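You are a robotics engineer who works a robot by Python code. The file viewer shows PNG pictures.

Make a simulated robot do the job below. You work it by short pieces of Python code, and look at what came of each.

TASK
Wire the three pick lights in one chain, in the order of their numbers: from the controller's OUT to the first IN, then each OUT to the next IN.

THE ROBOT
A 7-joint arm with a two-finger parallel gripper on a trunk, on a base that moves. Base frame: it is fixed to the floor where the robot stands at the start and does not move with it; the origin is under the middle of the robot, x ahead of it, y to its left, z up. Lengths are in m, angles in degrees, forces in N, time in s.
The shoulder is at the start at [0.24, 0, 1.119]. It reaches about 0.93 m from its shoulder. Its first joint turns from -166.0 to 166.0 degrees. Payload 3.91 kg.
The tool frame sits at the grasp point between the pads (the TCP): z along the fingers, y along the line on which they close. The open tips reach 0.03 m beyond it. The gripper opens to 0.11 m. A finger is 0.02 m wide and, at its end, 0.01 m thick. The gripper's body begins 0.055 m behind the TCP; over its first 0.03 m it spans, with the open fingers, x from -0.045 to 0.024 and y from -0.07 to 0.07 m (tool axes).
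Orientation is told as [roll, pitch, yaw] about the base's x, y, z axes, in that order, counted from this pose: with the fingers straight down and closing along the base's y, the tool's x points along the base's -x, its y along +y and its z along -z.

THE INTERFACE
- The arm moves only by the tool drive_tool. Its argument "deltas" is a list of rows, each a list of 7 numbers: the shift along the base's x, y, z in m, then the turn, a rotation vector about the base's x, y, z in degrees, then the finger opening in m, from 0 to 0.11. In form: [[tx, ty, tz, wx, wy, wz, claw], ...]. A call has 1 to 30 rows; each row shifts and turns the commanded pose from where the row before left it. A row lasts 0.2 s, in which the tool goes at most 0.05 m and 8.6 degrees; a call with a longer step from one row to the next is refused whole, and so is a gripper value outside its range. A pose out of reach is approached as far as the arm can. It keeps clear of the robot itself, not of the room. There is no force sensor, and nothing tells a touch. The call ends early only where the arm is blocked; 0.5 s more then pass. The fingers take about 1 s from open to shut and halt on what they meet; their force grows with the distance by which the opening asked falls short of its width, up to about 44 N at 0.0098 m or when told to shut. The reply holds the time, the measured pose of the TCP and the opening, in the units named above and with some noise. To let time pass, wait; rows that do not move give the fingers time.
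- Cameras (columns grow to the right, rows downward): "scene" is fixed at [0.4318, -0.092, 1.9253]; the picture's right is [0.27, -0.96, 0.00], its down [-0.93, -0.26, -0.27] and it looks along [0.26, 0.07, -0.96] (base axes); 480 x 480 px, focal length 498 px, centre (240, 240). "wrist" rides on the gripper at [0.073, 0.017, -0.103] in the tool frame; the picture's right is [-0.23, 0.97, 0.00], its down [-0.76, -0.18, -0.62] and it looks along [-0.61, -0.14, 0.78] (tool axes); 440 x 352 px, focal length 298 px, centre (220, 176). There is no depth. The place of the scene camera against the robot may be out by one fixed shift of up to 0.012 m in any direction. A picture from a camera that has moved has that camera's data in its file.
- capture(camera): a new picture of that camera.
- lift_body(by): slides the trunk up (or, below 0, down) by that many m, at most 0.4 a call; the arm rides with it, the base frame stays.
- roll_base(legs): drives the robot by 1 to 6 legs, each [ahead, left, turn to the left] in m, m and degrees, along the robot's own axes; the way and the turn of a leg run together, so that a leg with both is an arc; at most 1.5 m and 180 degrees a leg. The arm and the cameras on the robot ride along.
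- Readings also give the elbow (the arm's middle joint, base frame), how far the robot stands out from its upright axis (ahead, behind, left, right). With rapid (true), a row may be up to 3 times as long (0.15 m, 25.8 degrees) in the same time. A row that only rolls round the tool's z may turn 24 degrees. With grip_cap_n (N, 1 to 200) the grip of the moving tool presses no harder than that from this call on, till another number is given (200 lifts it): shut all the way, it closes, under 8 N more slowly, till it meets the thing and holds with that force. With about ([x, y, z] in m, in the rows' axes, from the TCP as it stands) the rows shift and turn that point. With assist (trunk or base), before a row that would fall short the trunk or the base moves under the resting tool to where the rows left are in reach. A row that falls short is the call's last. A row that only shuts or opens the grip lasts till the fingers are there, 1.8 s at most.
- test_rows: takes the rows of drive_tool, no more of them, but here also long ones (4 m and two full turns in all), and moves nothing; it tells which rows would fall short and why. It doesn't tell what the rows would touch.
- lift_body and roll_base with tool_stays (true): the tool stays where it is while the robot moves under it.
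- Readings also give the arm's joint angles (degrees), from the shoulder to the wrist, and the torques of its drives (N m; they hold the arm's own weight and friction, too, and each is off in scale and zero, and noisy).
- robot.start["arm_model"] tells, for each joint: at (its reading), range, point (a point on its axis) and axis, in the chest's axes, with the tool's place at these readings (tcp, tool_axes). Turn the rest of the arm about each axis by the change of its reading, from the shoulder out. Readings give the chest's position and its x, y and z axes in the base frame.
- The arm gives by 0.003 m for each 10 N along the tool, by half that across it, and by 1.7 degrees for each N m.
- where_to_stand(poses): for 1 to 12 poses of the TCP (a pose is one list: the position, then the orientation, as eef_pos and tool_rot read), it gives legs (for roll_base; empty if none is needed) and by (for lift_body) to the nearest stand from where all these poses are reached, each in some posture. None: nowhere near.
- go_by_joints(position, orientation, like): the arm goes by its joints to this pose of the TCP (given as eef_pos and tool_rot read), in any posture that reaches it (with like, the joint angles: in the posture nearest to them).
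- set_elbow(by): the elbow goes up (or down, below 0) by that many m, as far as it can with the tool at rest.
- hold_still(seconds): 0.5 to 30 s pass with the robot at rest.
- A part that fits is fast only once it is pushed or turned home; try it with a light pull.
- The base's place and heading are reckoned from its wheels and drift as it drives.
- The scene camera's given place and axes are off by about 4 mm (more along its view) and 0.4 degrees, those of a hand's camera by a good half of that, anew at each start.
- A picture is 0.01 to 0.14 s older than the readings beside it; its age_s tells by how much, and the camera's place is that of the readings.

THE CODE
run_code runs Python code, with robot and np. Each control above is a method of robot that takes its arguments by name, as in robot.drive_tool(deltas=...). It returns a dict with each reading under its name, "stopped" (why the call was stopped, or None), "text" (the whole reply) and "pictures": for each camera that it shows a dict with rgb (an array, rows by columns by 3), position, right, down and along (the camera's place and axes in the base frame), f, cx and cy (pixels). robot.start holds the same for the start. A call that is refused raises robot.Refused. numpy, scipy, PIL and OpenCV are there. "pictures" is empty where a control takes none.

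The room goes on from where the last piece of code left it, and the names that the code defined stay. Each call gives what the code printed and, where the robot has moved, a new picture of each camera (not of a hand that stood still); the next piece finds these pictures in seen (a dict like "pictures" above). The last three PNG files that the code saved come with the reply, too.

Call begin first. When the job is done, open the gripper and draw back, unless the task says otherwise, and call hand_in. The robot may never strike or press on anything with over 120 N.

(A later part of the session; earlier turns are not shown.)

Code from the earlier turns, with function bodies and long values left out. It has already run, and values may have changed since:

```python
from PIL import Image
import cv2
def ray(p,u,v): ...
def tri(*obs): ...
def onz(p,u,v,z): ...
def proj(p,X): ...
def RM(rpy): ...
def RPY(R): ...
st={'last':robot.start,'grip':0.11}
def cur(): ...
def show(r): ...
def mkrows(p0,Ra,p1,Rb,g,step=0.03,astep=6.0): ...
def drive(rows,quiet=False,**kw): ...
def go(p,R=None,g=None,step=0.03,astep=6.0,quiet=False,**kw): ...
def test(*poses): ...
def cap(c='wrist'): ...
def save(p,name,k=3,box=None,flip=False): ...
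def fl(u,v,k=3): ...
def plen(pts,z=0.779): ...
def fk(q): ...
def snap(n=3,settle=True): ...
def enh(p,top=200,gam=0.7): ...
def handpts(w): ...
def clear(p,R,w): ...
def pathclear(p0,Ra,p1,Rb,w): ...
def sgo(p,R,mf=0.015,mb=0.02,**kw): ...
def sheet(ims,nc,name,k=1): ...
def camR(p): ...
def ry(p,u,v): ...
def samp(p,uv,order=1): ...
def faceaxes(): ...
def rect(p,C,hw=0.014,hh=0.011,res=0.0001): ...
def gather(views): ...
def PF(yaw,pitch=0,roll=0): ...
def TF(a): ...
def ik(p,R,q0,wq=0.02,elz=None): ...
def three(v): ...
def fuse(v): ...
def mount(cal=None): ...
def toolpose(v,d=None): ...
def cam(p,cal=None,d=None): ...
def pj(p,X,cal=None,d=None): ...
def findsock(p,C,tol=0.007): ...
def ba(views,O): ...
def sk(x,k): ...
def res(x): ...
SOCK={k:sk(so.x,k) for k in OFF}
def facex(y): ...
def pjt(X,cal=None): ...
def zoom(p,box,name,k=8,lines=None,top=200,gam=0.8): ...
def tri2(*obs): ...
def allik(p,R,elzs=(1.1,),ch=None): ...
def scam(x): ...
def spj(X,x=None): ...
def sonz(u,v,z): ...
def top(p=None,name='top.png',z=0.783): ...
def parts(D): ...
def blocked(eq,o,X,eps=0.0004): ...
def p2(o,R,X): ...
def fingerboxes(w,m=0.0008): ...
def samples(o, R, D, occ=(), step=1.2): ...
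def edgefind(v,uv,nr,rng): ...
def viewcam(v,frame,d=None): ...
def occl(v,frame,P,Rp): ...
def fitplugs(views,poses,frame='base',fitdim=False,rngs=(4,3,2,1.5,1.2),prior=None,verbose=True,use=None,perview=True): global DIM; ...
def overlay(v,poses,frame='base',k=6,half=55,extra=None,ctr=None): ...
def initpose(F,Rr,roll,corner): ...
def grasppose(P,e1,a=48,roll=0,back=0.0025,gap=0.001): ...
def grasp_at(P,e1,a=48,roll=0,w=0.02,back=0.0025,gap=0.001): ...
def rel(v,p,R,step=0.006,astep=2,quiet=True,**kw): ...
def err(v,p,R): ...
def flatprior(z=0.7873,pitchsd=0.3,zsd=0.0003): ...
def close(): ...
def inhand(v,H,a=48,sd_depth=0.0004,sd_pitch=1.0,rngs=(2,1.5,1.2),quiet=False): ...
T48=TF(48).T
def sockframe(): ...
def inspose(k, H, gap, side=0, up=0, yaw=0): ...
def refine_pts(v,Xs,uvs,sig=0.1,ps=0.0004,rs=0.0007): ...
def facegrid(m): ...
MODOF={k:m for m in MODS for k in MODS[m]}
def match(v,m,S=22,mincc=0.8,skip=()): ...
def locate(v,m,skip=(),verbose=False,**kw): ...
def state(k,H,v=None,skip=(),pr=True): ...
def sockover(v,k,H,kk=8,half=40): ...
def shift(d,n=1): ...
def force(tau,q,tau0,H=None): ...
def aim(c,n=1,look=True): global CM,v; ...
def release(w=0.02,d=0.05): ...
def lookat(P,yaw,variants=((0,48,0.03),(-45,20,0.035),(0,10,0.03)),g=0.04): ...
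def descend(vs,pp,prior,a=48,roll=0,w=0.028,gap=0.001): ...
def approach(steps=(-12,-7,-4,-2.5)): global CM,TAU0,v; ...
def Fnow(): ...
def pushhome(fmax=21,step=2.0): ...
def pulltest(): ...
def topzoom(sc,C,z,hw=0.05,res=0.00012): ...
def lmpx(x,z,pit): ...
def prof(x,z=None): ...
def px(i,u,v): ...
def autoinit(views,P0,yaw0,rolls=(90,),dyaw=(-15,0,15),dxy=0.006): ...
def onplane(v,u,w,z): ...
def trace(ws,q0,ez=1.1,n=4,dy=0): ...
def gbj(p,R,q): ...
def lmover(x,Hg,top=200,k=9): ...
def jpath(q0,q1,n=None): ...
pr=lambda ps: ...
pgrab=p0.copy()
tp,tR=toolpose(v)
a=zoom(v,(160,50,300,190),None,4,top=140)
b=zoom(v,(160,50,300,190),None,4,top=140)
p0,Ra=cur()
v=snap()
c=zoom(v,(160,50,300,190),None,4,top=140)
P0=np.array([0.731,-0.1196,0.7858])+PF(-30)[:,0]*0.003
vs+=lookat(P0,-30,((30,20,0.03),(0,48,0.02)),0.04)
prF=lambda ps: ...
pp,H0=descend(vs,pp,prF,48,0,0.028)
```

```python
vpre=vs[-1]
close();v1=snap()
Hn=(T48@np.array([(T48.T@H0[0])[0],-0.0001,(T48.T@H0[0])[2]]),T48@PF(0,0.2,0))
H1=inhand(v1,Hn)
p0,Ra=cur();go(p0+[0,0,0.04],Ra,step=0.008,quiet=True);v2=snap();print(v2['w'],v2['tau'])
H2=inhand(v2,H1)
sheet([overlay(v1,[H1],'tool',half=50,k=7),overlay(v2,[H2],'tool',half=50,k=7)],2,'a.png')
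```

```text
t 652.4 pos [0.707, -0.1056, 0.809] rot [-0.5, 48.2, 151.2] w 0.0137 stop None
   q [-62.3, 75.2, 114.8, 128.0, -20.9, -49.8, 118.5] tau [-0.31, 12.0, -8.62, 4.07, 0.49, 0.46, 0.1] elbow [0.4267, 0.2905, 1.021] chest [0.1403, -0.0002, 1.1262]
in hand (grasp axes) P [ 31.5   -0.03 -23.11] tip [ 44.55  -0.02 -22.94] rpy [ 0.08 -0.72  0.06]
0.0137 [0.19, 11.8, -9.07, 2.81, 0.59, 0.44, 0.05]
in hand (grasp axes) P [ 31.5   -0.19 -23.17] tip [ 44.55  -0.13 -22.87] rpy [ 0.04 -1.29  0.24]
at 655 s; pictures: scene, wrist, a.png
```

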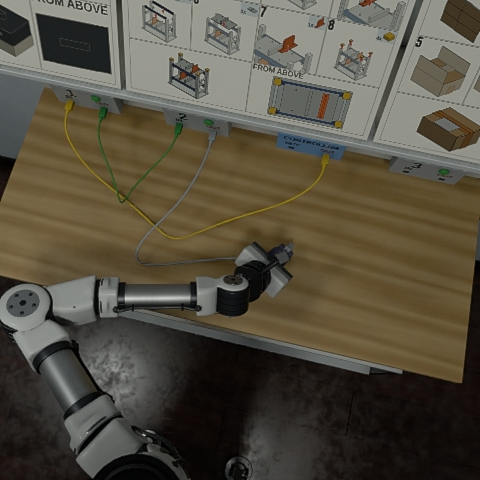

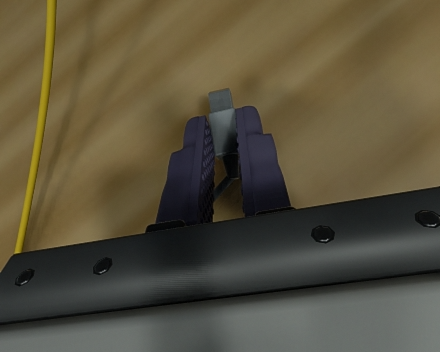

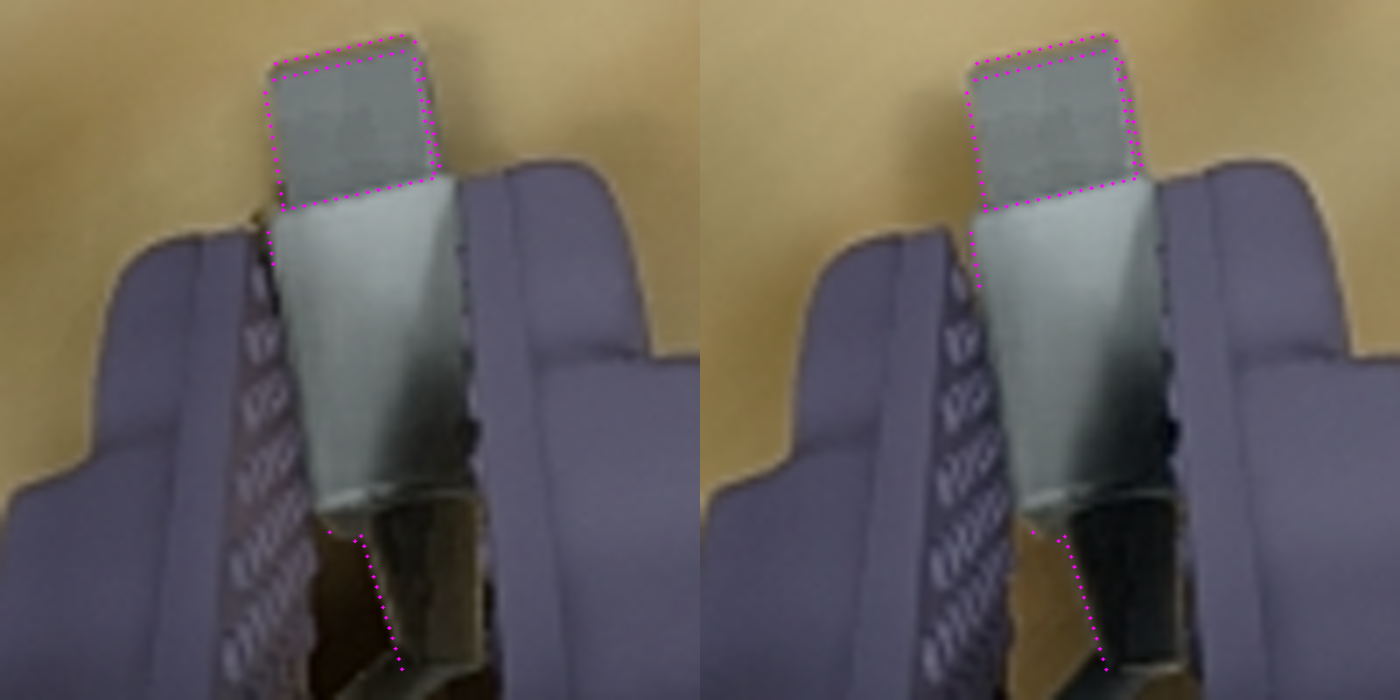

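```python
HH=(T48@np.array([0.0315,-0.0001,-0.02305]),T48@PF(0,-0.2,0));K='3in'
pI,RI=inspose(K,HH,0.025);print(pI,RPY(RI))
sgo([0.76,-0.25,0.915],RI,step=0.015,astep=3,quiet=True);v=snap();print(v['q'],v['tau'])
pI6,_=inspose(K,HH,0.06)
sgo(pI6,RI,step=0.015,quiet=True);v=state(K,HH);print(v['q'])
top()
```

```text
[ 0.8848 -0.3315  0.9169] [   0.       47.8    -177.8655]
[-22.8, 75.7, 90.6, 113.5, -28.8, -95.1, 92.0] [-0.18, 15.03, -9.79, 1.73, 0.8, -0.01, -0.08]
no match
tip in/left/up [-61.14   2.42  -0.82] rpy [-0.12  0.1   0.05] d [0. 0. 0.] chi None tau [-0.29, 18.5, -10.03, 2.34, 0.8, 0.16, -0.04] w 0.0137
[-7.4, 77.6, 86.4, 86.9, -30.3, -85.2, 98.1]
at 661 s; pictures: scene, wrist, top.png
```

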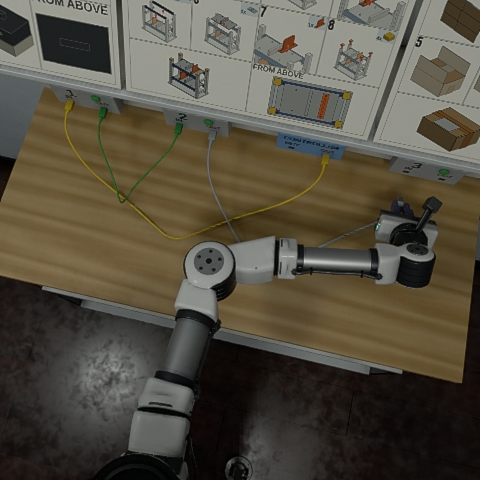

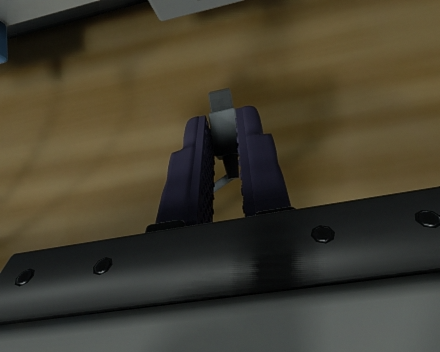

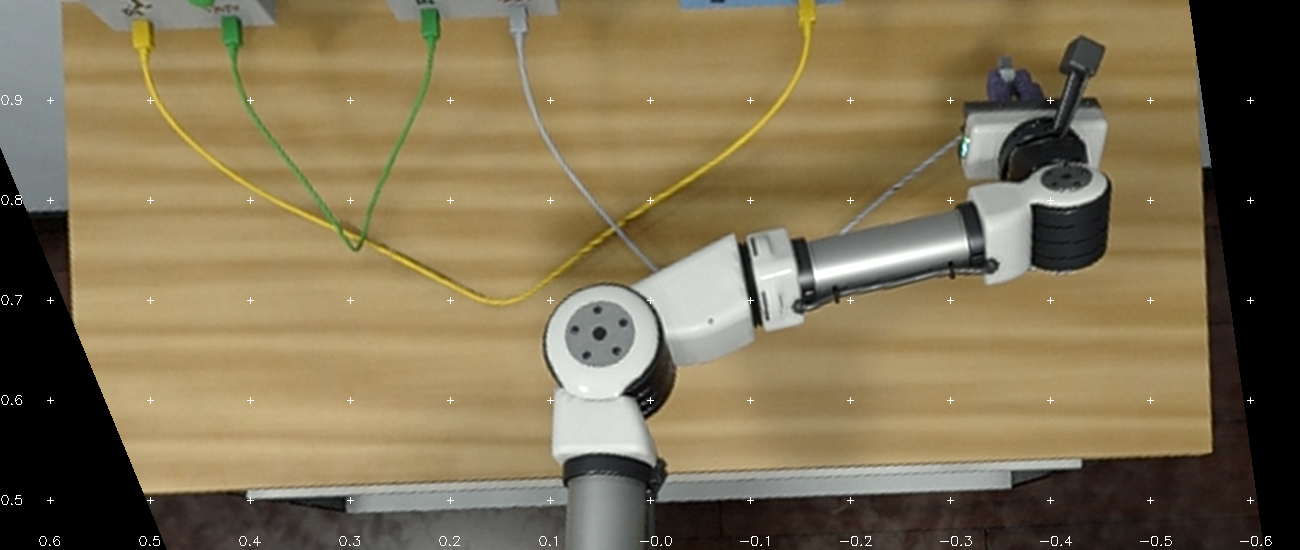

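```python
sgo(pI,RI,step=0.01,quiet=True);v=state(K,HH);print(v['q'],st['last']['elbow'])
F=sockframe()
def sockline(v,k):
    o,R=viewcam(v,'base');c=np.array([[0,a*0.00635,b*0.00435] for a,b in[(1,1),(1,-1),(-1,-1),(-1,1),(1,1)]])@sockframe().T+SOCK[k]
    return p2(o,R,c)
zoom(v,(130,0,350,150),'a.png',6,[sockline(v,K)],top=140)
```

```text
tip in/left/up [-25.35   0.22   0.88] rpy [-0.1   0.09  0.05] d [-0.02  0.11 -0.01] chi 0.1 tau [-0.12, 19.65, -9.91, 2.03, 0.73, 0.11, 0.04] w 0.0137
[-5.2, 78.3, 85.3, 78.9, -31.2, -80.6, 101.7] [0.5963, -0.0019, 1.0512]
at 663 s; pictures: scene, wrist, a.png
```

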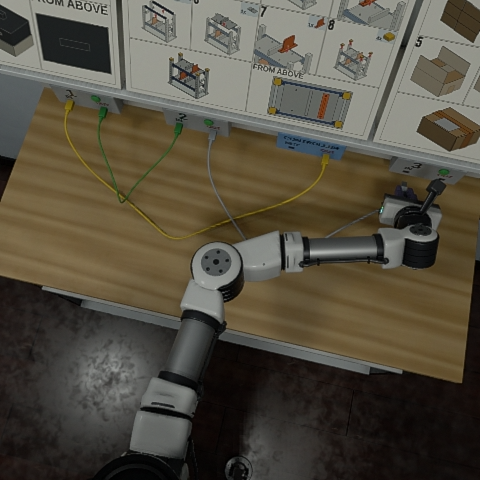

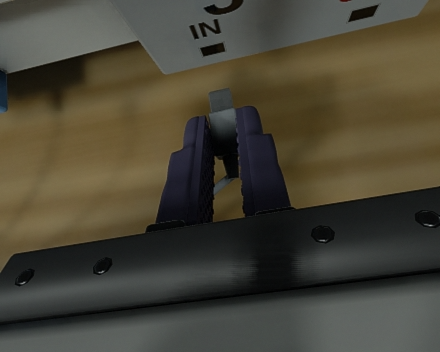

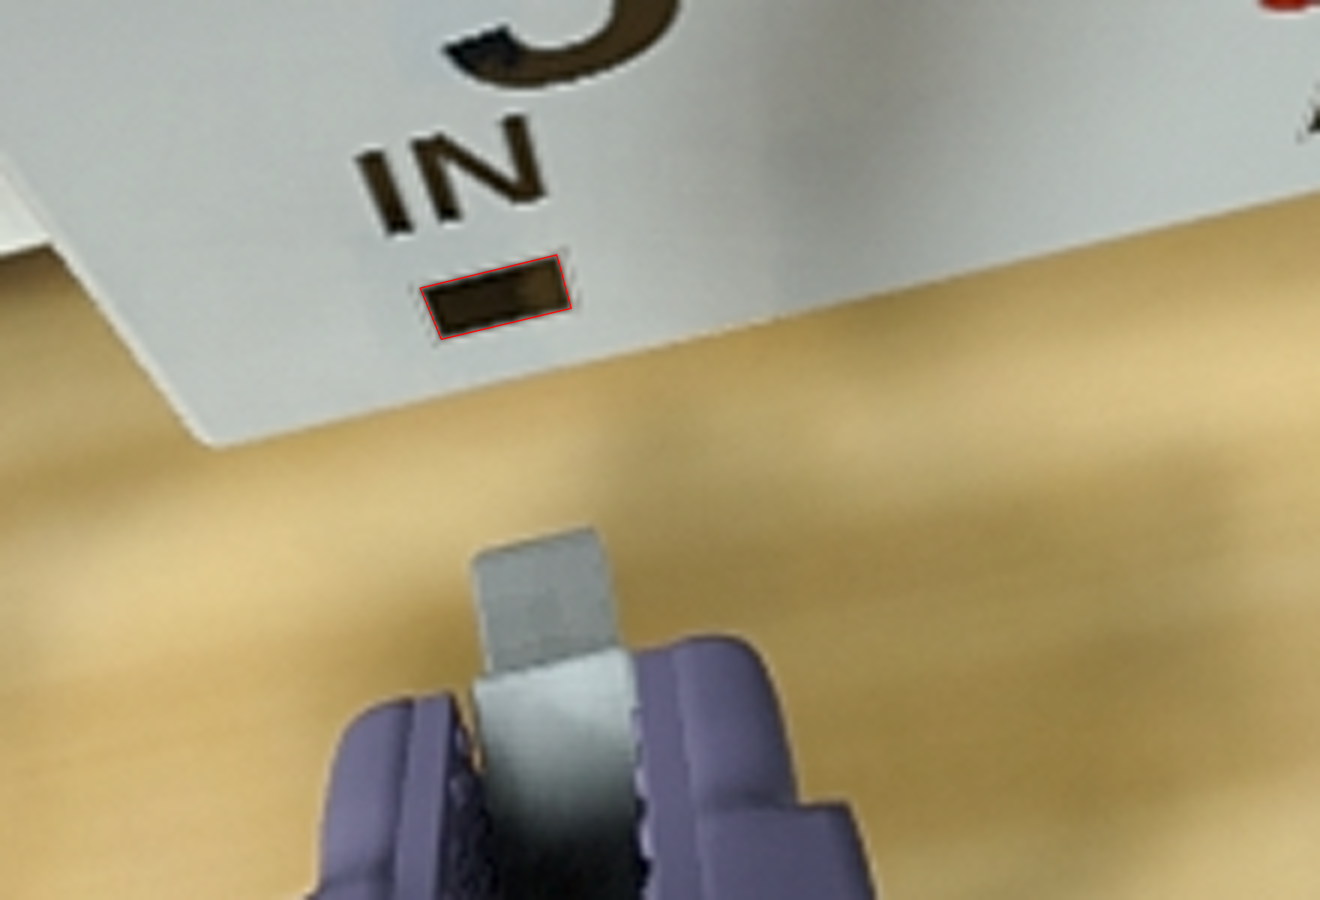

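```python
Hc=inhand(v,HH)
approach()
locate(v,MODOF[K],skip=('sI','sO'),verbose=True)
a=zoom(v,(180,50,270,140),None,8,[sockline(v,K)],top=140)
Hc=inhand(v,HH)
sheet([a,overlay(v,[HH],'tool',half=45,k=8,ctr=(225,95))],2,'a.png')
```

```text
in hand (grasp axes) P [ 31.58  -0.29 -23.25] tip [ 44.63  -0.22 -22.99] rpy [ 0.01 -1.12  0.29]
aim [-12.   0.   0.] tip in/left/up [-12.     1.11  -0.88] rpy [-0.13  0.08  0.07] d [-0.25  0.53 -0.06] chi 2.4 tau [-0.36, 20.43, -9.28, 2.1, 0.75, 0.16, 0.02] w 0.0137
aim [-7.  0.  0.] tip in/left/up [-7.46 -0.86  0.12] rpy [-0.13  0.13  0.08] d [-0.41  0.39 -0.21] chi 2.6 tau [0.58, 19.71, -9.17, 1.87, 0.85, 0.23, 0.06] w 0.0137
aim [-4.  0.  0.] tip in/left/up [-3.7   0.11 -0.13] rpy [-0.1   0.1   0.03] d [-0.04 -0.16  0.07] chi 1.1 tau [0.05, 20.91, -9.42, 1.99, 0.85, 0.22, 0.13] w 0.0137
aim [-2.5  0.   0. ] tip in/left/up [-2.05 -0.86 -0.24] rpy [-0.08  0.08  0.04] d [-0.44  0.03 -0.2 ] chi 2.2 tau [-0.17, 20.77, -9.56, 2.64, 0.8, 0.17, 0.04] w 0.0137
CM [-2.3918 -0.4194 -0.073 ] TAU0 [-0.0183 20.805  -9.4167  2.12    0.7683  0.2317  0.0917]
[('IN', 0.97), ('OUT', 0.94), ('num', 0.95)] res [ 0.02  0.03 -0.   -0.06 -0.01  0.05] d [-0.44  0.03 -0.2 ]
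in hand (grasp axes) P [ 31.67  -0.22 -23.16] tip [ 44.72  -0.15 -22.95] rpy [-0.01 -0.92  0.33]
at 670 s; pictures: scene, wrist, a.png
```

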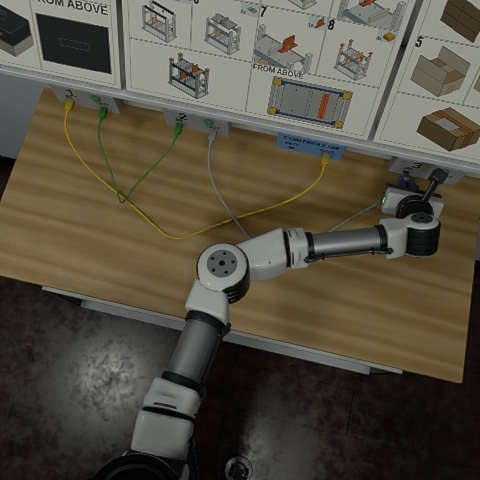

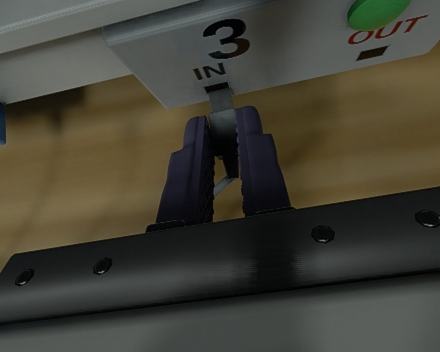

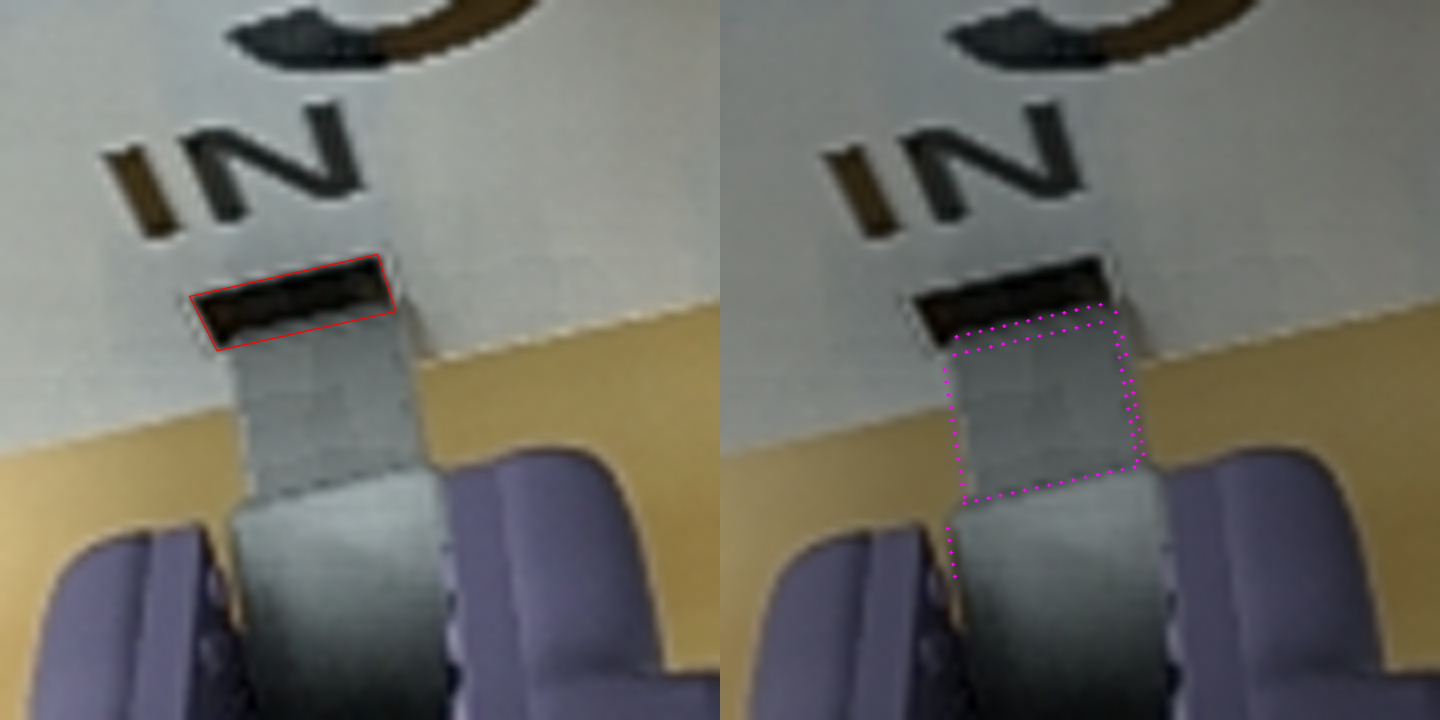

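```python
ims=[]
for d in (-1.2,0.3,1.8,3.5):
    aim([d,0.15,0],2);ims.append(zoom(v,(195,70,245,120),None,7,top=140))
    if Fnow()[0]<-6: print('blocked?');break
sheet(ims,4,'a.png')
```

```text
aim [-1.2   0.15  0.  ] tip in/left/up [-0.24  0.6   0.79] rpy [-0.15  0.1   0.06] d [-0.31 -0.07 -0.24] chi 1.1 tau [-0.06, 20.21, -9.19, 1.72, 0.82, 0.26, 0.07] w 0.0137
      F on plug [-1.3  0.1  0.8]
aim [0.3  0.15 0.  ] tip in/left/up [ 1.12 -0.41  0.39] rpy [-0.12  0.05  0.05] d [ 0.1   0.42 -0.17] chi 1.5 tau [0.01, 20.42, -9.18, 2.4, 0.82, 0.22, -0.01] w 0.0137
      F on plug [-0.1 -0.1 -0. ]
aim [1.8  0.15 0.  ] tip in/left/up [ 1.75 -0.28  0.88] rpy [-0.14  0.02  0.03] d [-0.04  0.23 -0.14] chi 0.5 tau [-0.47, 19.79, -8.57, 1.96, 0.66, 0.2, 0.01] w 0.0137
      F on plug [-1.1  0.   1.6]
aim [3.5  0.15 0.  ] tip in/left/up [ 2.66 -0.06  1.09] rpy [-0.18  0.23  0.05] d [0.32 0.75 0.2 ] chi 4.7 tau [-0.95, 21.49, -9.51, 1.01, 1.09, 0.35, 0.05] w 0.0137
      F on plug [-2.8  0.1  0.5]
at 674 s; pictures: scene, wrist, a.png
```

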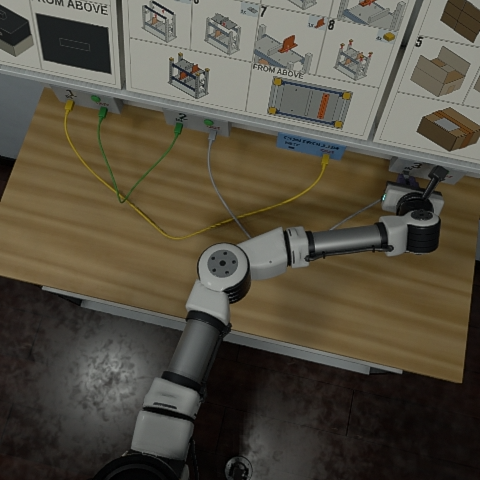

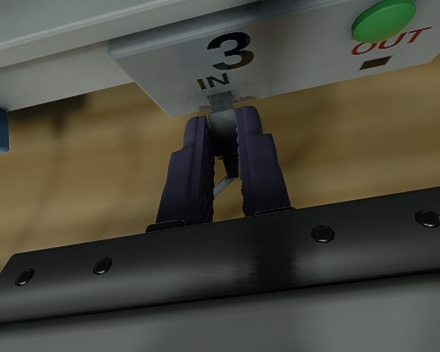

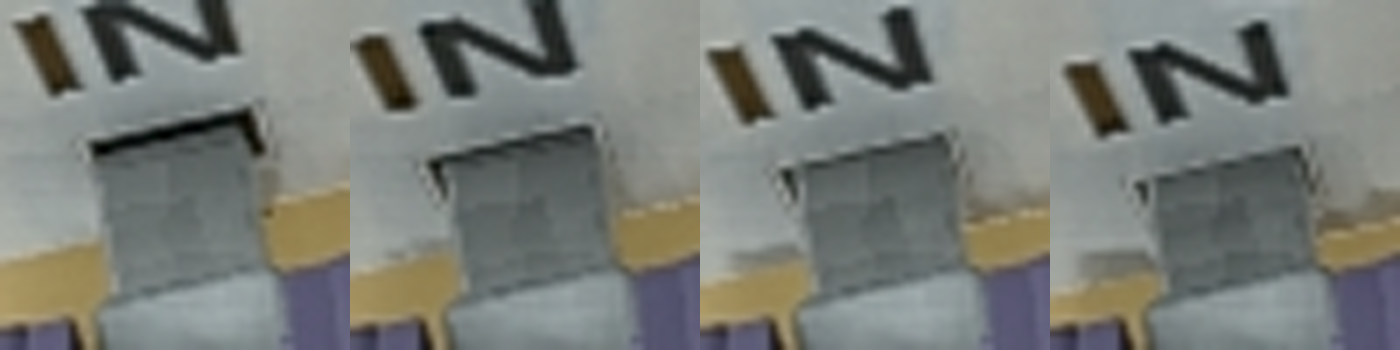

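```python
ok=pushhome(fmax=19);print(ok,v['tip'],Fnow())
if ok and v['tip'][0]>0.0118: pulltest()
```

```text
aim [5.5    0.1621 0.0699] tip in/left/up [ 4.24 -0.06  0.65] rpy [0.16 0.15 0.34] d [-0.06  0.19  0.03] chi 0.6 tau [-0.33, 22.27, -9.9, 1.14, 1.45, 0.88, 0.07] w 0.0137
      F on plug [-5.   1.8 -0.2]
aim [7.5    0.4263 0.0397] tip in/left/up [ 6.22 -0.06  0.96] rpy [ 0.07 -0.07  0.27] d [-0.31  0.36 -0.17] chi 4.6 tau [-0.95, 20.99, -9.51, 0.92, 1.08, 0.52, -0.01] w 0.0137
      F on plug [-3.9  0.7  1.2]
aim [9.5    0.5358 0.2213] tip in/left/up [ 6.94 -0.08  1.11] rpy [0.14 0.22 0.29] d [-0.12  0.51 -0.06] chi 2.2 tau [-2.12, 22.31, -9.81, 0.36, 1.71, 0.82, 0.05] w 0.0137
      F on plug [-7.4  1.2  0.5]
aim [11.5     0.7113  0.2931] tip in/left/up [ 7.91 -0.04  0.59] rpy [0.14 0.22 0.3 ] d [-0.18  0.14 -0.01] chi 2.7 tau [-2.09, 22.69, -9.15, 0.16, 1.79, 0.95, 0.04] w 0.0137
      F on plug [-8.6  1.6  1. ]
aim [13.5     0.9486  0.4363] tip in/left/up [ 8.75 -0.09  0.56] rpy [0.14 0.57 0.28] d [-0.    0.19  0.09] chi 3.0 tau [-3.1, 23.83, -10.45, -0.76, 2.41, 1.17, -0.06] w 0.0137
      F on plug [-11.4   1.6  -0.2]
aim [15.5     1.1956  0.4071] tip in/left/up [11.15 -0.06  0.72] rpy [0.07 0.41 0.13] d [0.19 0.11 0.18] chi 2.3 tau [-3.35, 23.38, -9.97, -0.63, 2.06, 0.81, 0.03] w 0.0137
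      F on plug [-9.4  0.6  0.3]
aim [17.5     1.2909  0.4506] tip in/left/up [12.97 -0.04  0.28] rpy [0.13 0.37 0.05] d [0.18 0.3  0.4 ] chi 4.3 tau [-3.8, 22.82, -9.69, -1.0, 2.02, 0.85, 0.11] w 0.0137
      F on plug [-10.7   0.8   1.5]
aim [19.5     1.2909  0.4506] tip in/left/up [12.92 -0.04  0.48] rpy [0.22 0.52 0.31] d [-0.4  -0.1   0.01] chi 3.6 tau [-3.58, 23.69, -9.64, -1.98, 2.51, 1.44, 0.12] w 0.0137
      F on plug [-15.2   2.5   2. ]
aim [21.5     1.2909  0.4506] tip in/left/up [13.08 -0.1   0.15] rpy [0.23 0.94 0.25] d [-0.1   0.19  0.3 ] chi 4.7 tau [-5.37, 25.41, -10.61, -3.25, 3.53, 2.19, 0.12] w 0.0137
      F on plug [-22.1   4.    1.6]
True [ 0.0131 -0.0001  0.0002] [-22.0858   4.024    1.6069]
aim [14.0835  1.2909  0.4506] tip in/left/up [12.63 -0.11  1.21] rpy [-0.07 -0.12  0.05] d [-0.08 -0.12 -0.13] chi 0.9 tau [-2.43, 21.15, -9.36, 0.8, 1.18, -0.3, 0.01] w 0.0137
      F on plug [-1.5 -2.5 -0.1]
aim [12.8835  1.2909  0.4506] tip in/left/up [12.66 -0.18  1.16] rpy [-0.17 -0.21 -0.11] d [0.32 0.19 0.24] chi 3.0 tau [-2.04, 21.03, -8.78, 1.17, 0.84, -0.38, -0.02] w 0.0137
      F on plug [ 0.  -2.5  0.4]
aim [11.6835  1.2909  0.4506] tip in/left/up [12.66 -0.18  1.16] rpy [-0.17 -0.21 -0.11] d [0.32 0.19 0.23] chi 3.0 tau [-2.05, 21.2, -8.77, 1.24, 0.9, -0.41, 0.04] w 0.0137
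      F on plug [ 0.2 -2.7  0. ]
aim [10.4835  1.2909  0.4506] tip in/left/up [12.6  -0.14  1.26] rpy [-0.23 -0.45 -0.22] d [-0.08  0.05  0.01] chi 0.3 tau [-1.97, 20.09, -8.95, 1.42, 0.47, -0.99, 0.02] w 0.0137
      F on plug [ 3.7 -4.4  0.1]
depth before/after pull 13.08 12.6
aim [17.0835  1.2909  0.4506] tip in/left/up [12.83 -0.04  0.75] rpy [0.09 0.29 0.15] d [-0.07 -0.38  0.04] chi 2.9 tau [-3.09, 23.57, -10.15, -0.36, 2.08, 0.77, 0.06] w 0.0137
      F on plug [-8.6  0.5 -0.4]
aim [13.8835  1.2909  0.4506] tip in/left/up [12.69 -0.07  0.97] rpy [-0.03 -0.02 -0.07] d [0.11 0.34 0.12] chi 1.2 tau [-2.02, 22.08, -9.13, 0.65, 1.26, -0.15, 0.02] w 0.0137
      F on plug [-2.  -2.1 -0.4]
at 691 s; pictures: scene, wrist, a.png
```

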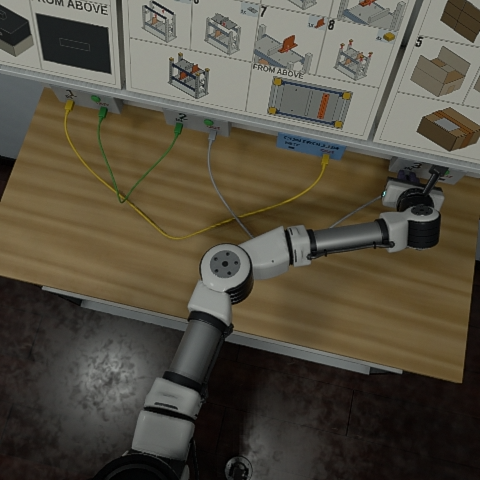

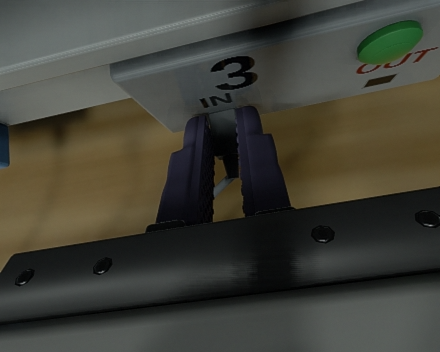

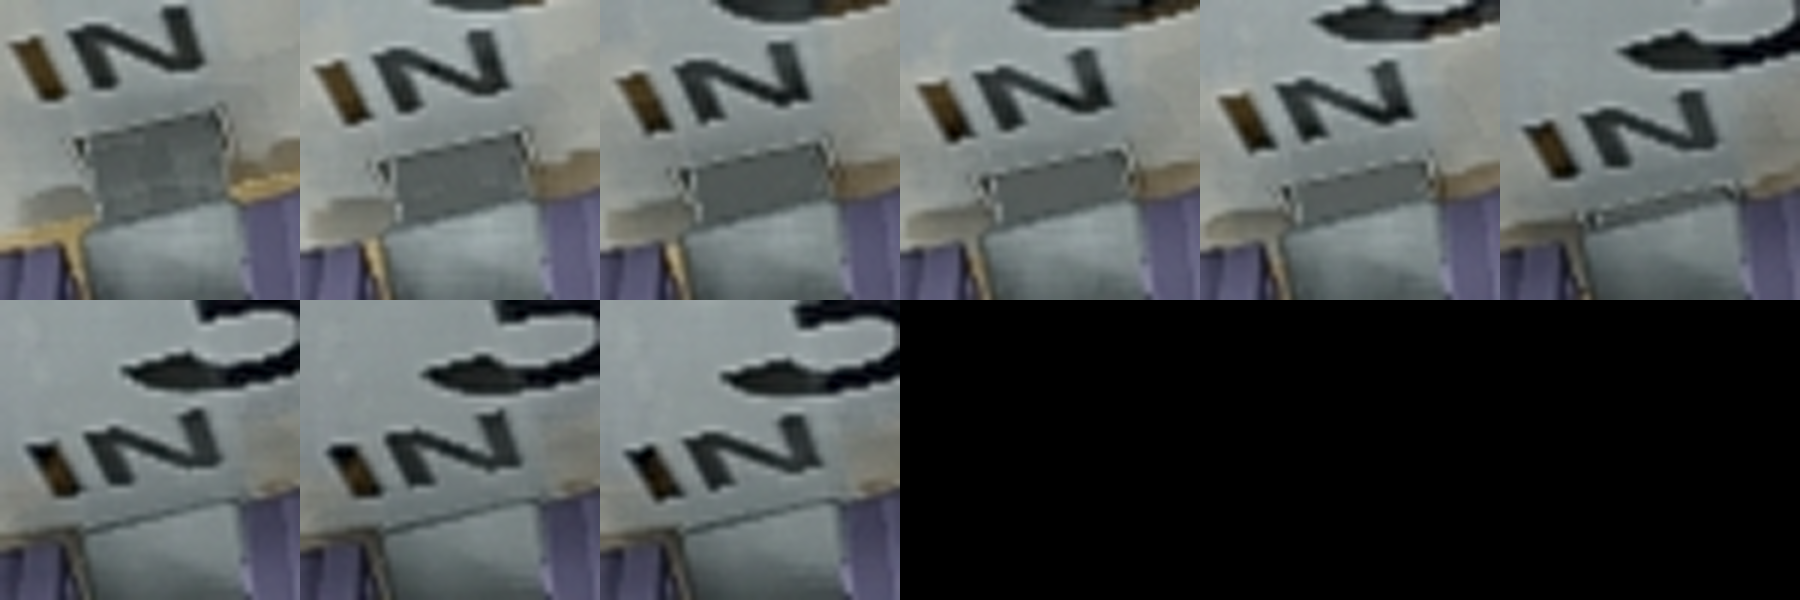

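```python
aim([13.4,0.4,0.3],2)
a,b=release(0.024)
sheet([zoom(a,(170,50,280,190),None,5,top=140),zoom(b,(150,20,260,160),None,5,top=140)],2,'a.png');print(b['tau'],b['q'])
```

```text
aim [13.4  0.4  0.3] tip in/left/up [12.68 -0.07  1.01] rpy [ 0.01 -0.14  0.07] d [-0.07  0.28  0.05] chi 0.9 tau [-0.58, 21.28, -8.94, 1.37, 1.0, 0.05, 0.02] w 0.0137
      F on plug [-1.1 -0.9  0. ]
t 695.3 pos [0.8874, -0.3309, 0.9493] rot [0.0, 48.1, -177.9] w 0.0237 stop None
   q [-5.1, 81.2, 83.9, 79.2, -33.6, -82.1, 103.0] tau [-0.14, 19.81, -9.84, 1.57, 0.68, 0.22, 0.08] elbow [0.5985, -0.0029, 1.0634] chest [0.1401, -0.0016, 1.1179]
[-0.14, 20.17, -9.67, 1.44, 0.78, 0.21, -0.02] [-5.1, 81.2, 83.9, 79.1, -33.7, -82.1, 103.1]
at 696 s; pictures: scene, wrist, a.png
```

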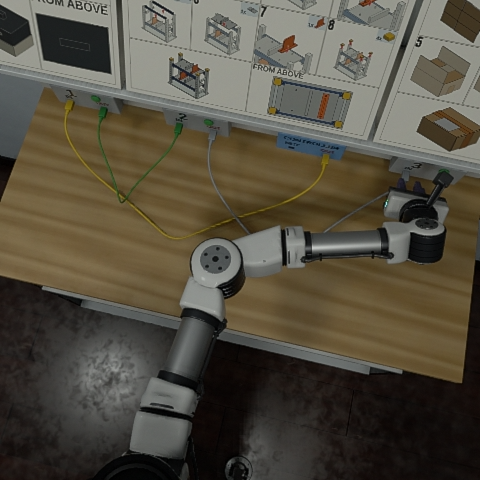

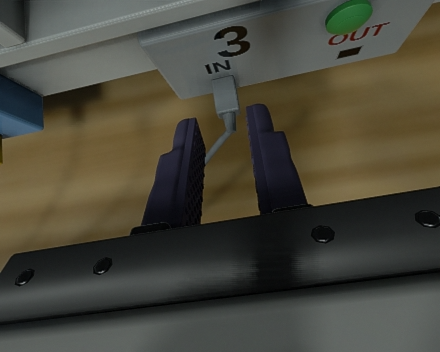

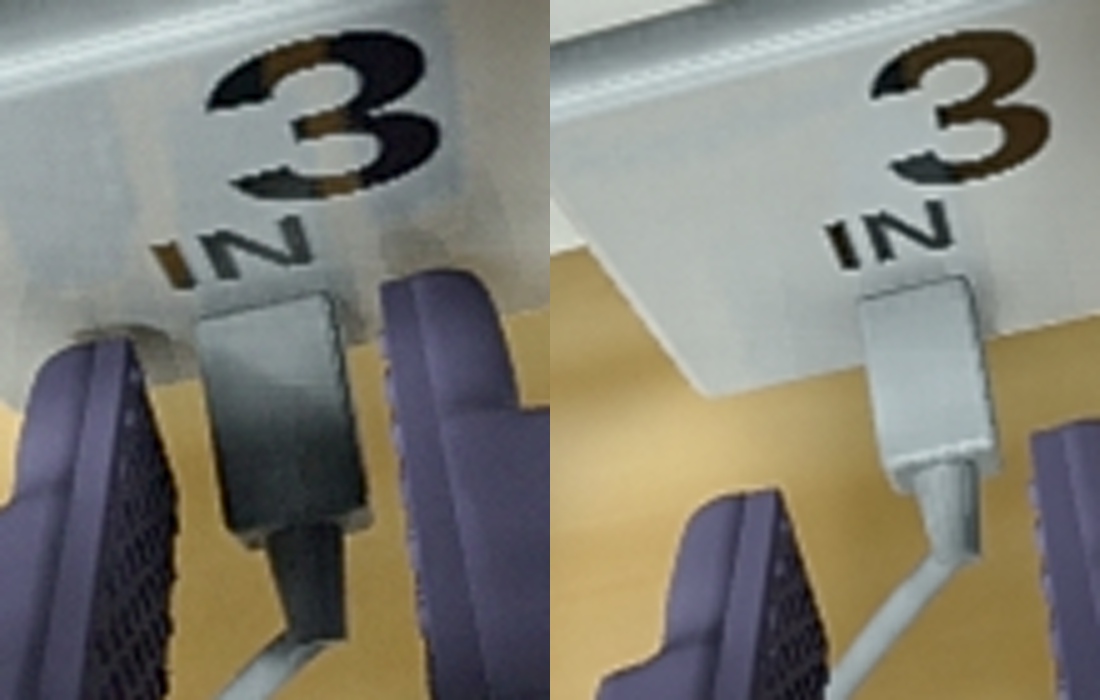

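```python
p0,Ra=cur();off=p0-SOCK['3in']+np.array([-0.003,0,0.01]);print(off)
q=np.array(b['q'])
keys=['cout','2out','2in','1out','1in']
ws=[cur()]+[(SOCK[k]+off,RI) for k in keys]
Q,E=trace(ws,q,n=1);print(Q.round(0),E)
for k in keys: print(k,clear(SOCK[k]+off,RI,0.05))
test(*ws[1:])
```

```text
[-0.0694 -0.0018  0.0654]
[[ -5.  87.  91.  79. -40. -78.  98.]
 [-33.  87.  91. 101. -41. -76. 103.]
 [-65.  87.  91. 106. -50. -57. 126.]
 [-72.  87.  91. 102. -57. -51. 137.]
 [-79.  89.  92.  81. -83. -40. 172.]
 [-78.  95. 102.  74. -90. -31. 172.]] 23.77654501833803
cout (np.float64(0.04052871874848096), np.float64(0.01315242258069027))
2out (np.float64(0.04052871874848096), np.float64(0.01315242258069027))
2in (np.float64(0.04052871874848085), np.float64(0.01315242258069027))
1out (np.float64(0.04052871874848096), np.float64(0.01315242258069027))
1in (np.float64(0.04052871874848096), np.float64(0.01315242258069027))
would fall short: row 5 (row 5: joint 7 at its end (1 is at the shoulder); short by 0.073 m and 0.0 degrees; another posture of the arm reaches the last pose; with assist the robot looks for a place from which the rows are in reach)
at 696 s; pictures: scene, wrist
```

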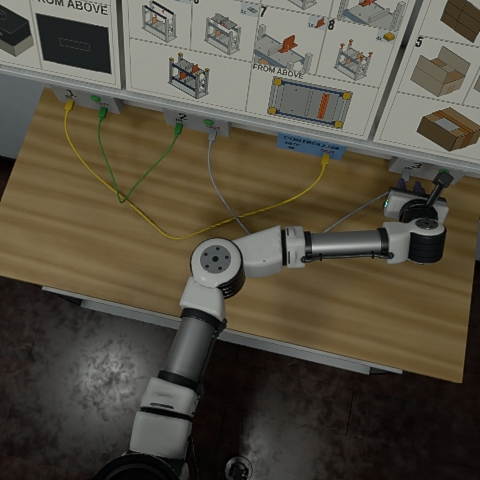

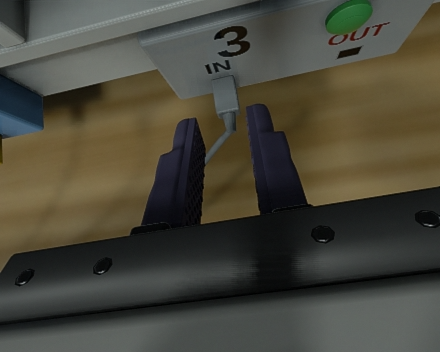

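```python
F=sockframe()
def vpose(k,yaw=0,a=58):
    G=F@PF(yaw);return SOCK[k]+G@np.array([-0.095,0,0.052]),G@TF(a)
seq=[('3in',0),('cout',0),('2out',0),('2in',10),('1out',25),('1in',30)]
ws=[cur()]+[vpose(*s) for s in seq]
Q,E=trace(ws,q,n=1);print(Q.round(0),E)
for w_ in ws: print(np.round(clear(*w_,0.06),3))
r=test(*ws[1:])
chk={}
if 'every row is in reach' in r['text']:
    st['grip']=0.06
    for (k,yw),w_ in zip(seq,ws[1:]):
        sgo(*w_,mb=0.015,step=0.025,quiet=True);chk[k]=snap();print(k,chk[k]['q'],st['last']['stopped'])
    ims=[]
    for k,v_ in chk.items():
        o,R=cam(v_);c=p2(o,R,SOCK[k][None])[0];x0=int(np.clip(c[0]-50,0,340));y0=int(np.clip(c[1]-45,0,252))
        ims.append(zoom(v_,(x0,y0,x0+100,y0+100),None,6,top=160))
    sheet(ims,3,'a.png')
```

```text
[[ -5.  87.  91.  79. -40. -78.  98.]
 [ -7.  88.  97.  89. -29. -81.  87.]
 [-35.  88.  98. 110. -26. -76.  91.]
 [-71.  88.  99. 115. -31. -50. 110.]
 [-74.  88.  98. 113. -30. -54. 106.]
 [-79.  88.  97. 100. -32. -52. 108.]
 [-79.  88.  97.  91. -35. -48. 112.]] 0.002450219984769513
[0.037 0.023]
[0.064 0.056]
[0.064 0.056]
[0.064 0.056]
[0.056 0.05 ]
[0.041 0.035]
[0.036 0.035]
every row is in reach
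3in [-7.4, 80.0, 88.9, 88.8, -22.4, -85.0, 94.4] None
cout [-35.5, 79.6, 91.9, 109.7, -22.6, -79.2, 98.6] None
2out [-71.2, 83.0, 95.5, 115.1, -31.0, -53.1, 115.1] None
2in [-74.3, 82.6, 94.5, 113.1, -29.6, -57.1, 111.6] None
1out [-79.0, 83.5, 93.7, 100.0, -31.1, -54.4, 112.9] None
1in [-79.9, 83.9, 93.1, 91.2, -34.2, -50.1, 116.0] None
at 709 s; pictures: scene, wrist, a.png
```

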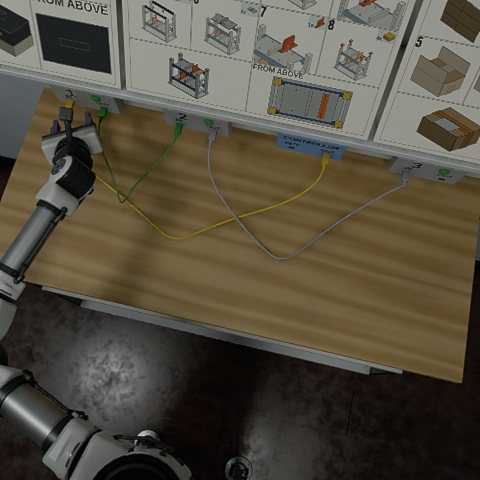

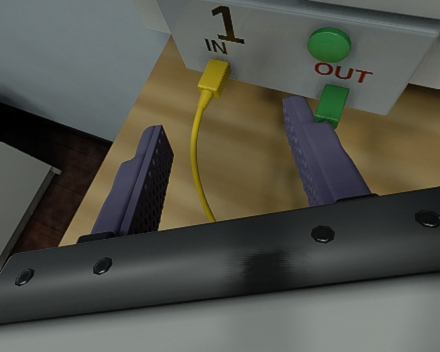

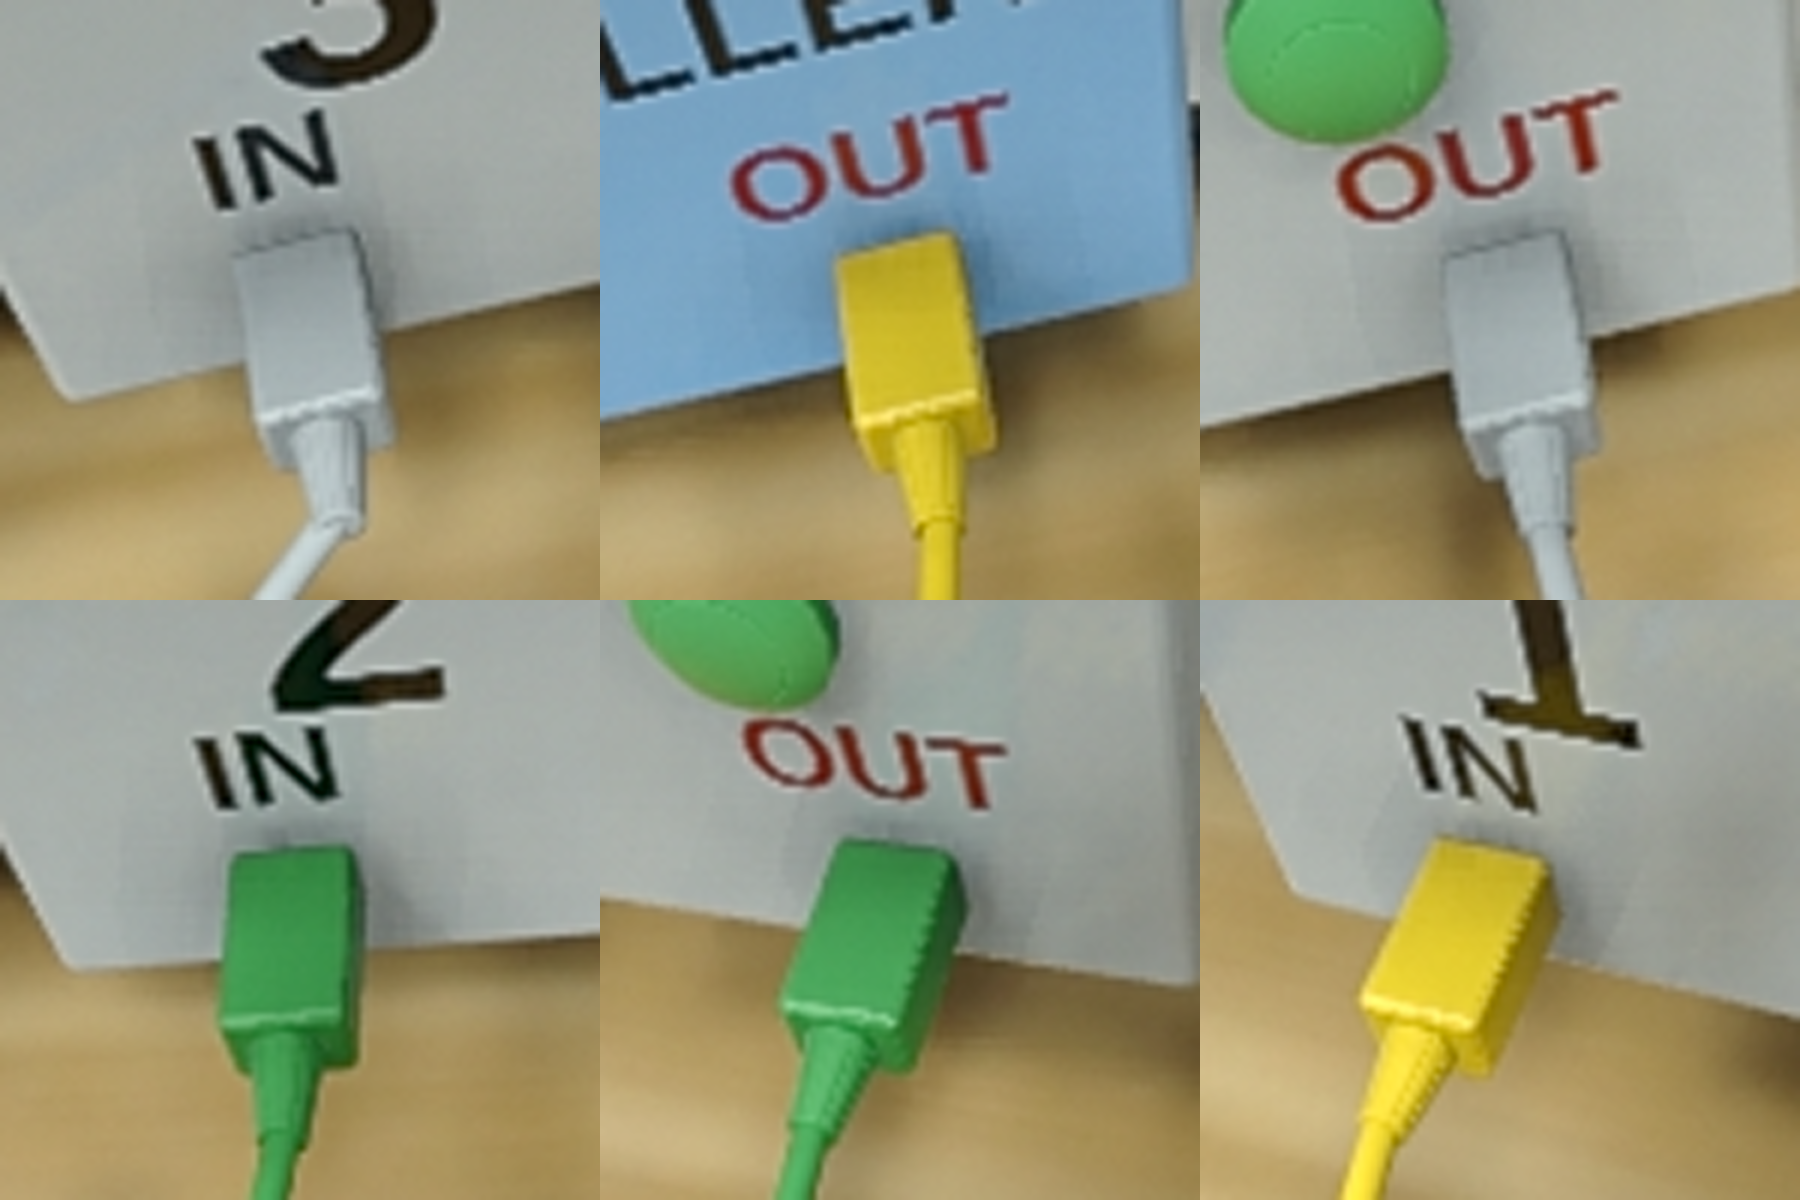

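```python
q=np.array(chk['1in']['q'])
w1=(np.array([0.77,0.36,0.99]),PF(30)@TF(40));w2=(np.array([0.64,0.20,1.0]),PF(30)@TF(10))
Q,E=trace([cur(),w1,w2],q,n=2);print(Q.round(0),E)
r=test(w1,w2)
if 'every row is in reach' in r['text']:
    sgo(*w1,step=0.02,quiet=True);st['grip']=0.11;sgo(*w2,step=0.02)
    print(robot.hold_still(seconds=3)['text'][:400])
s=cap('scene')
Image.fromarray(cv2.resize(np.clip(s['rgb'][40:400].astype(float)*1.5,0,255).astype(np.uint8),None,fx=3,fy=3,interpolation=cv2.INTER_CUBIC)).save('a.png')
```

```text
[[ -80.   88.   97.   91.  -35.  -48.  112.]
 [ -83.   87.   90.   97.  -48.  -58.  124.]
 [ -86.   86.   83.  102.  -59.  -70.  131.]
 [ -86.   86.   78.  112.  -70.  -88.  126.]
 [ -85.   85.   74.  120.  -85. -102.  117.]] 0.0014152693634399494
every row is in reach
t 712.9 pos [0.6391, 0.2016, 1.0003] rot [-0.1, 10.1, -149.8] w 0.1099 stop None
   q [-87.6, 99.7, 82.6, 120.4, -93.1, -86.9, 116.3] tau [0.44, 14.34, -8.9, -1.31, 0.13, 0.11, 0.02] elbow [0.29, 0.3514, 1.185] chest [0.1397, 0.0, 1.1211]
time_s: 715.9
eef_pos: [0.6391, 0.2016, 1.0003]
tool_rot: [-0.2, 10.0, -149.9]
gripper_width: 0.1099
joint angles: [-87.5, 99.8, 82.7, 120.3, -93.2, -87.1, 116.3]
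joint torques: [-0.16, 13.71, -9.57, -1.63, 0.21, 0.14, 0.02]
elbow: [0.2889, 0.3532, 1.1897]
trunk travel left (down, up): [-0.634, 0.048]
robot x, y, heading: [0.001, 0.0005, -0.0]
stands out: [0.718, 0.34, 0.424, 0.34]
chest position:
at 716 s; pictures: scene, wrist, a.png
```

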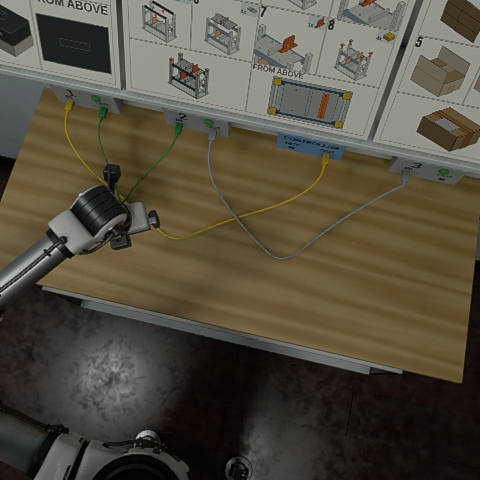

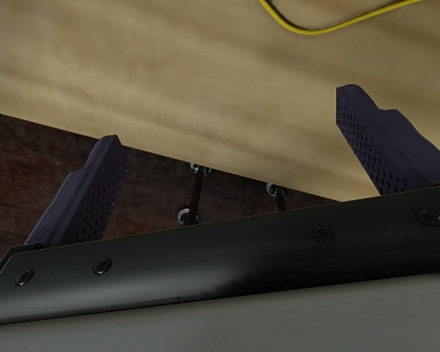

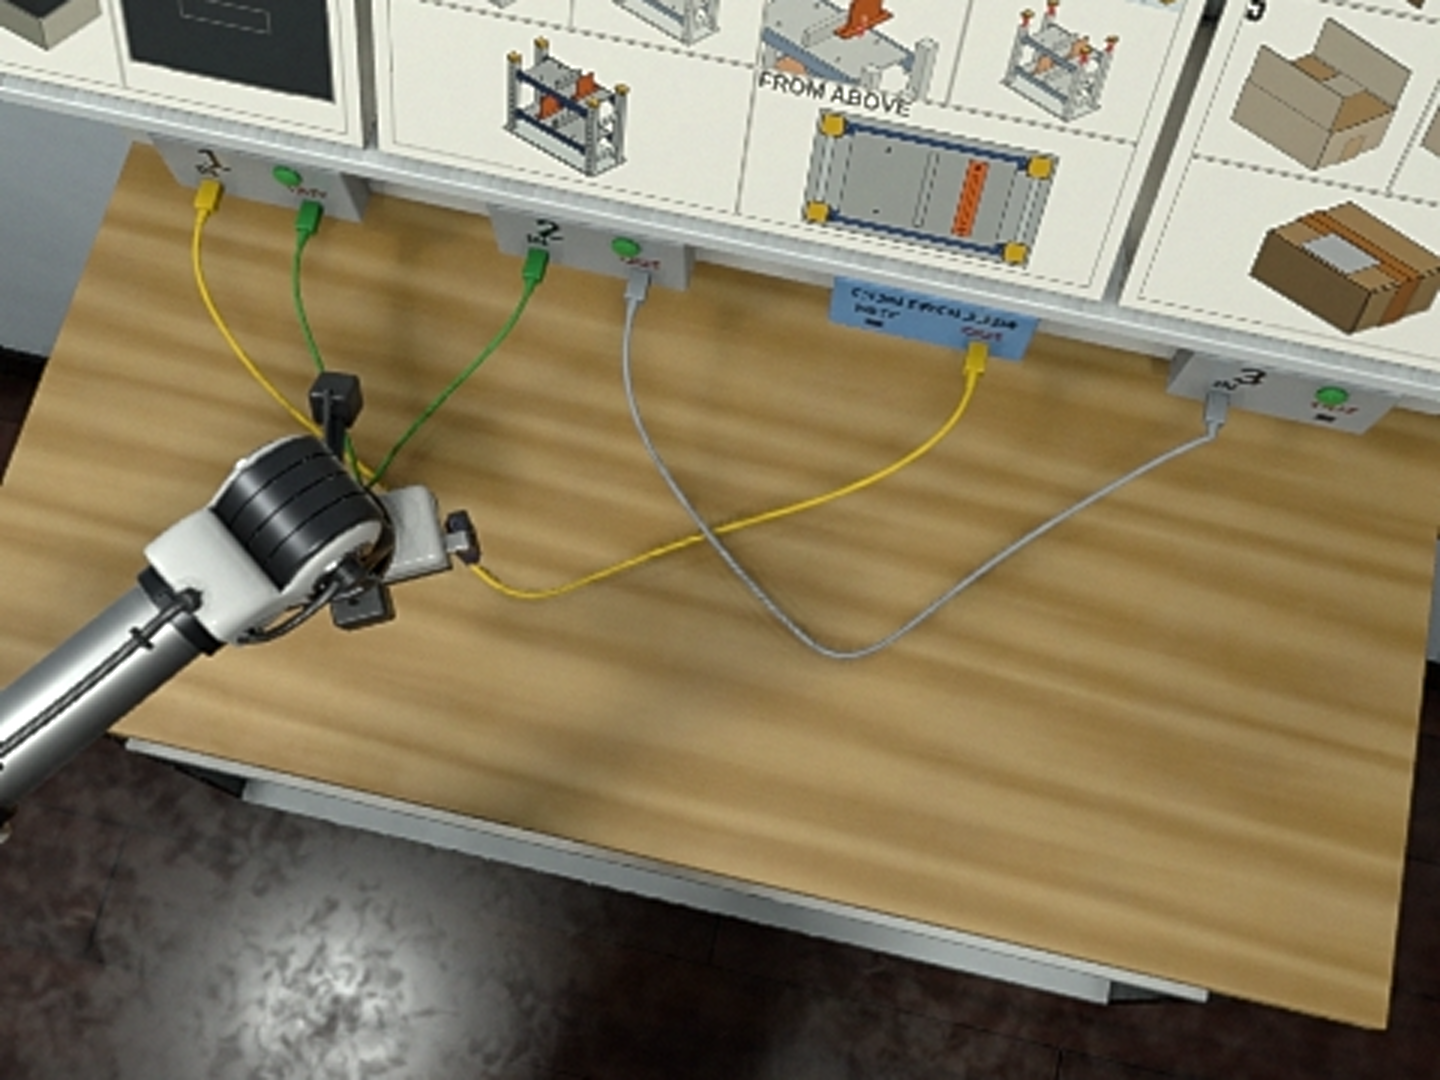

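Request:
hand_in()

```text
Handed in.
```

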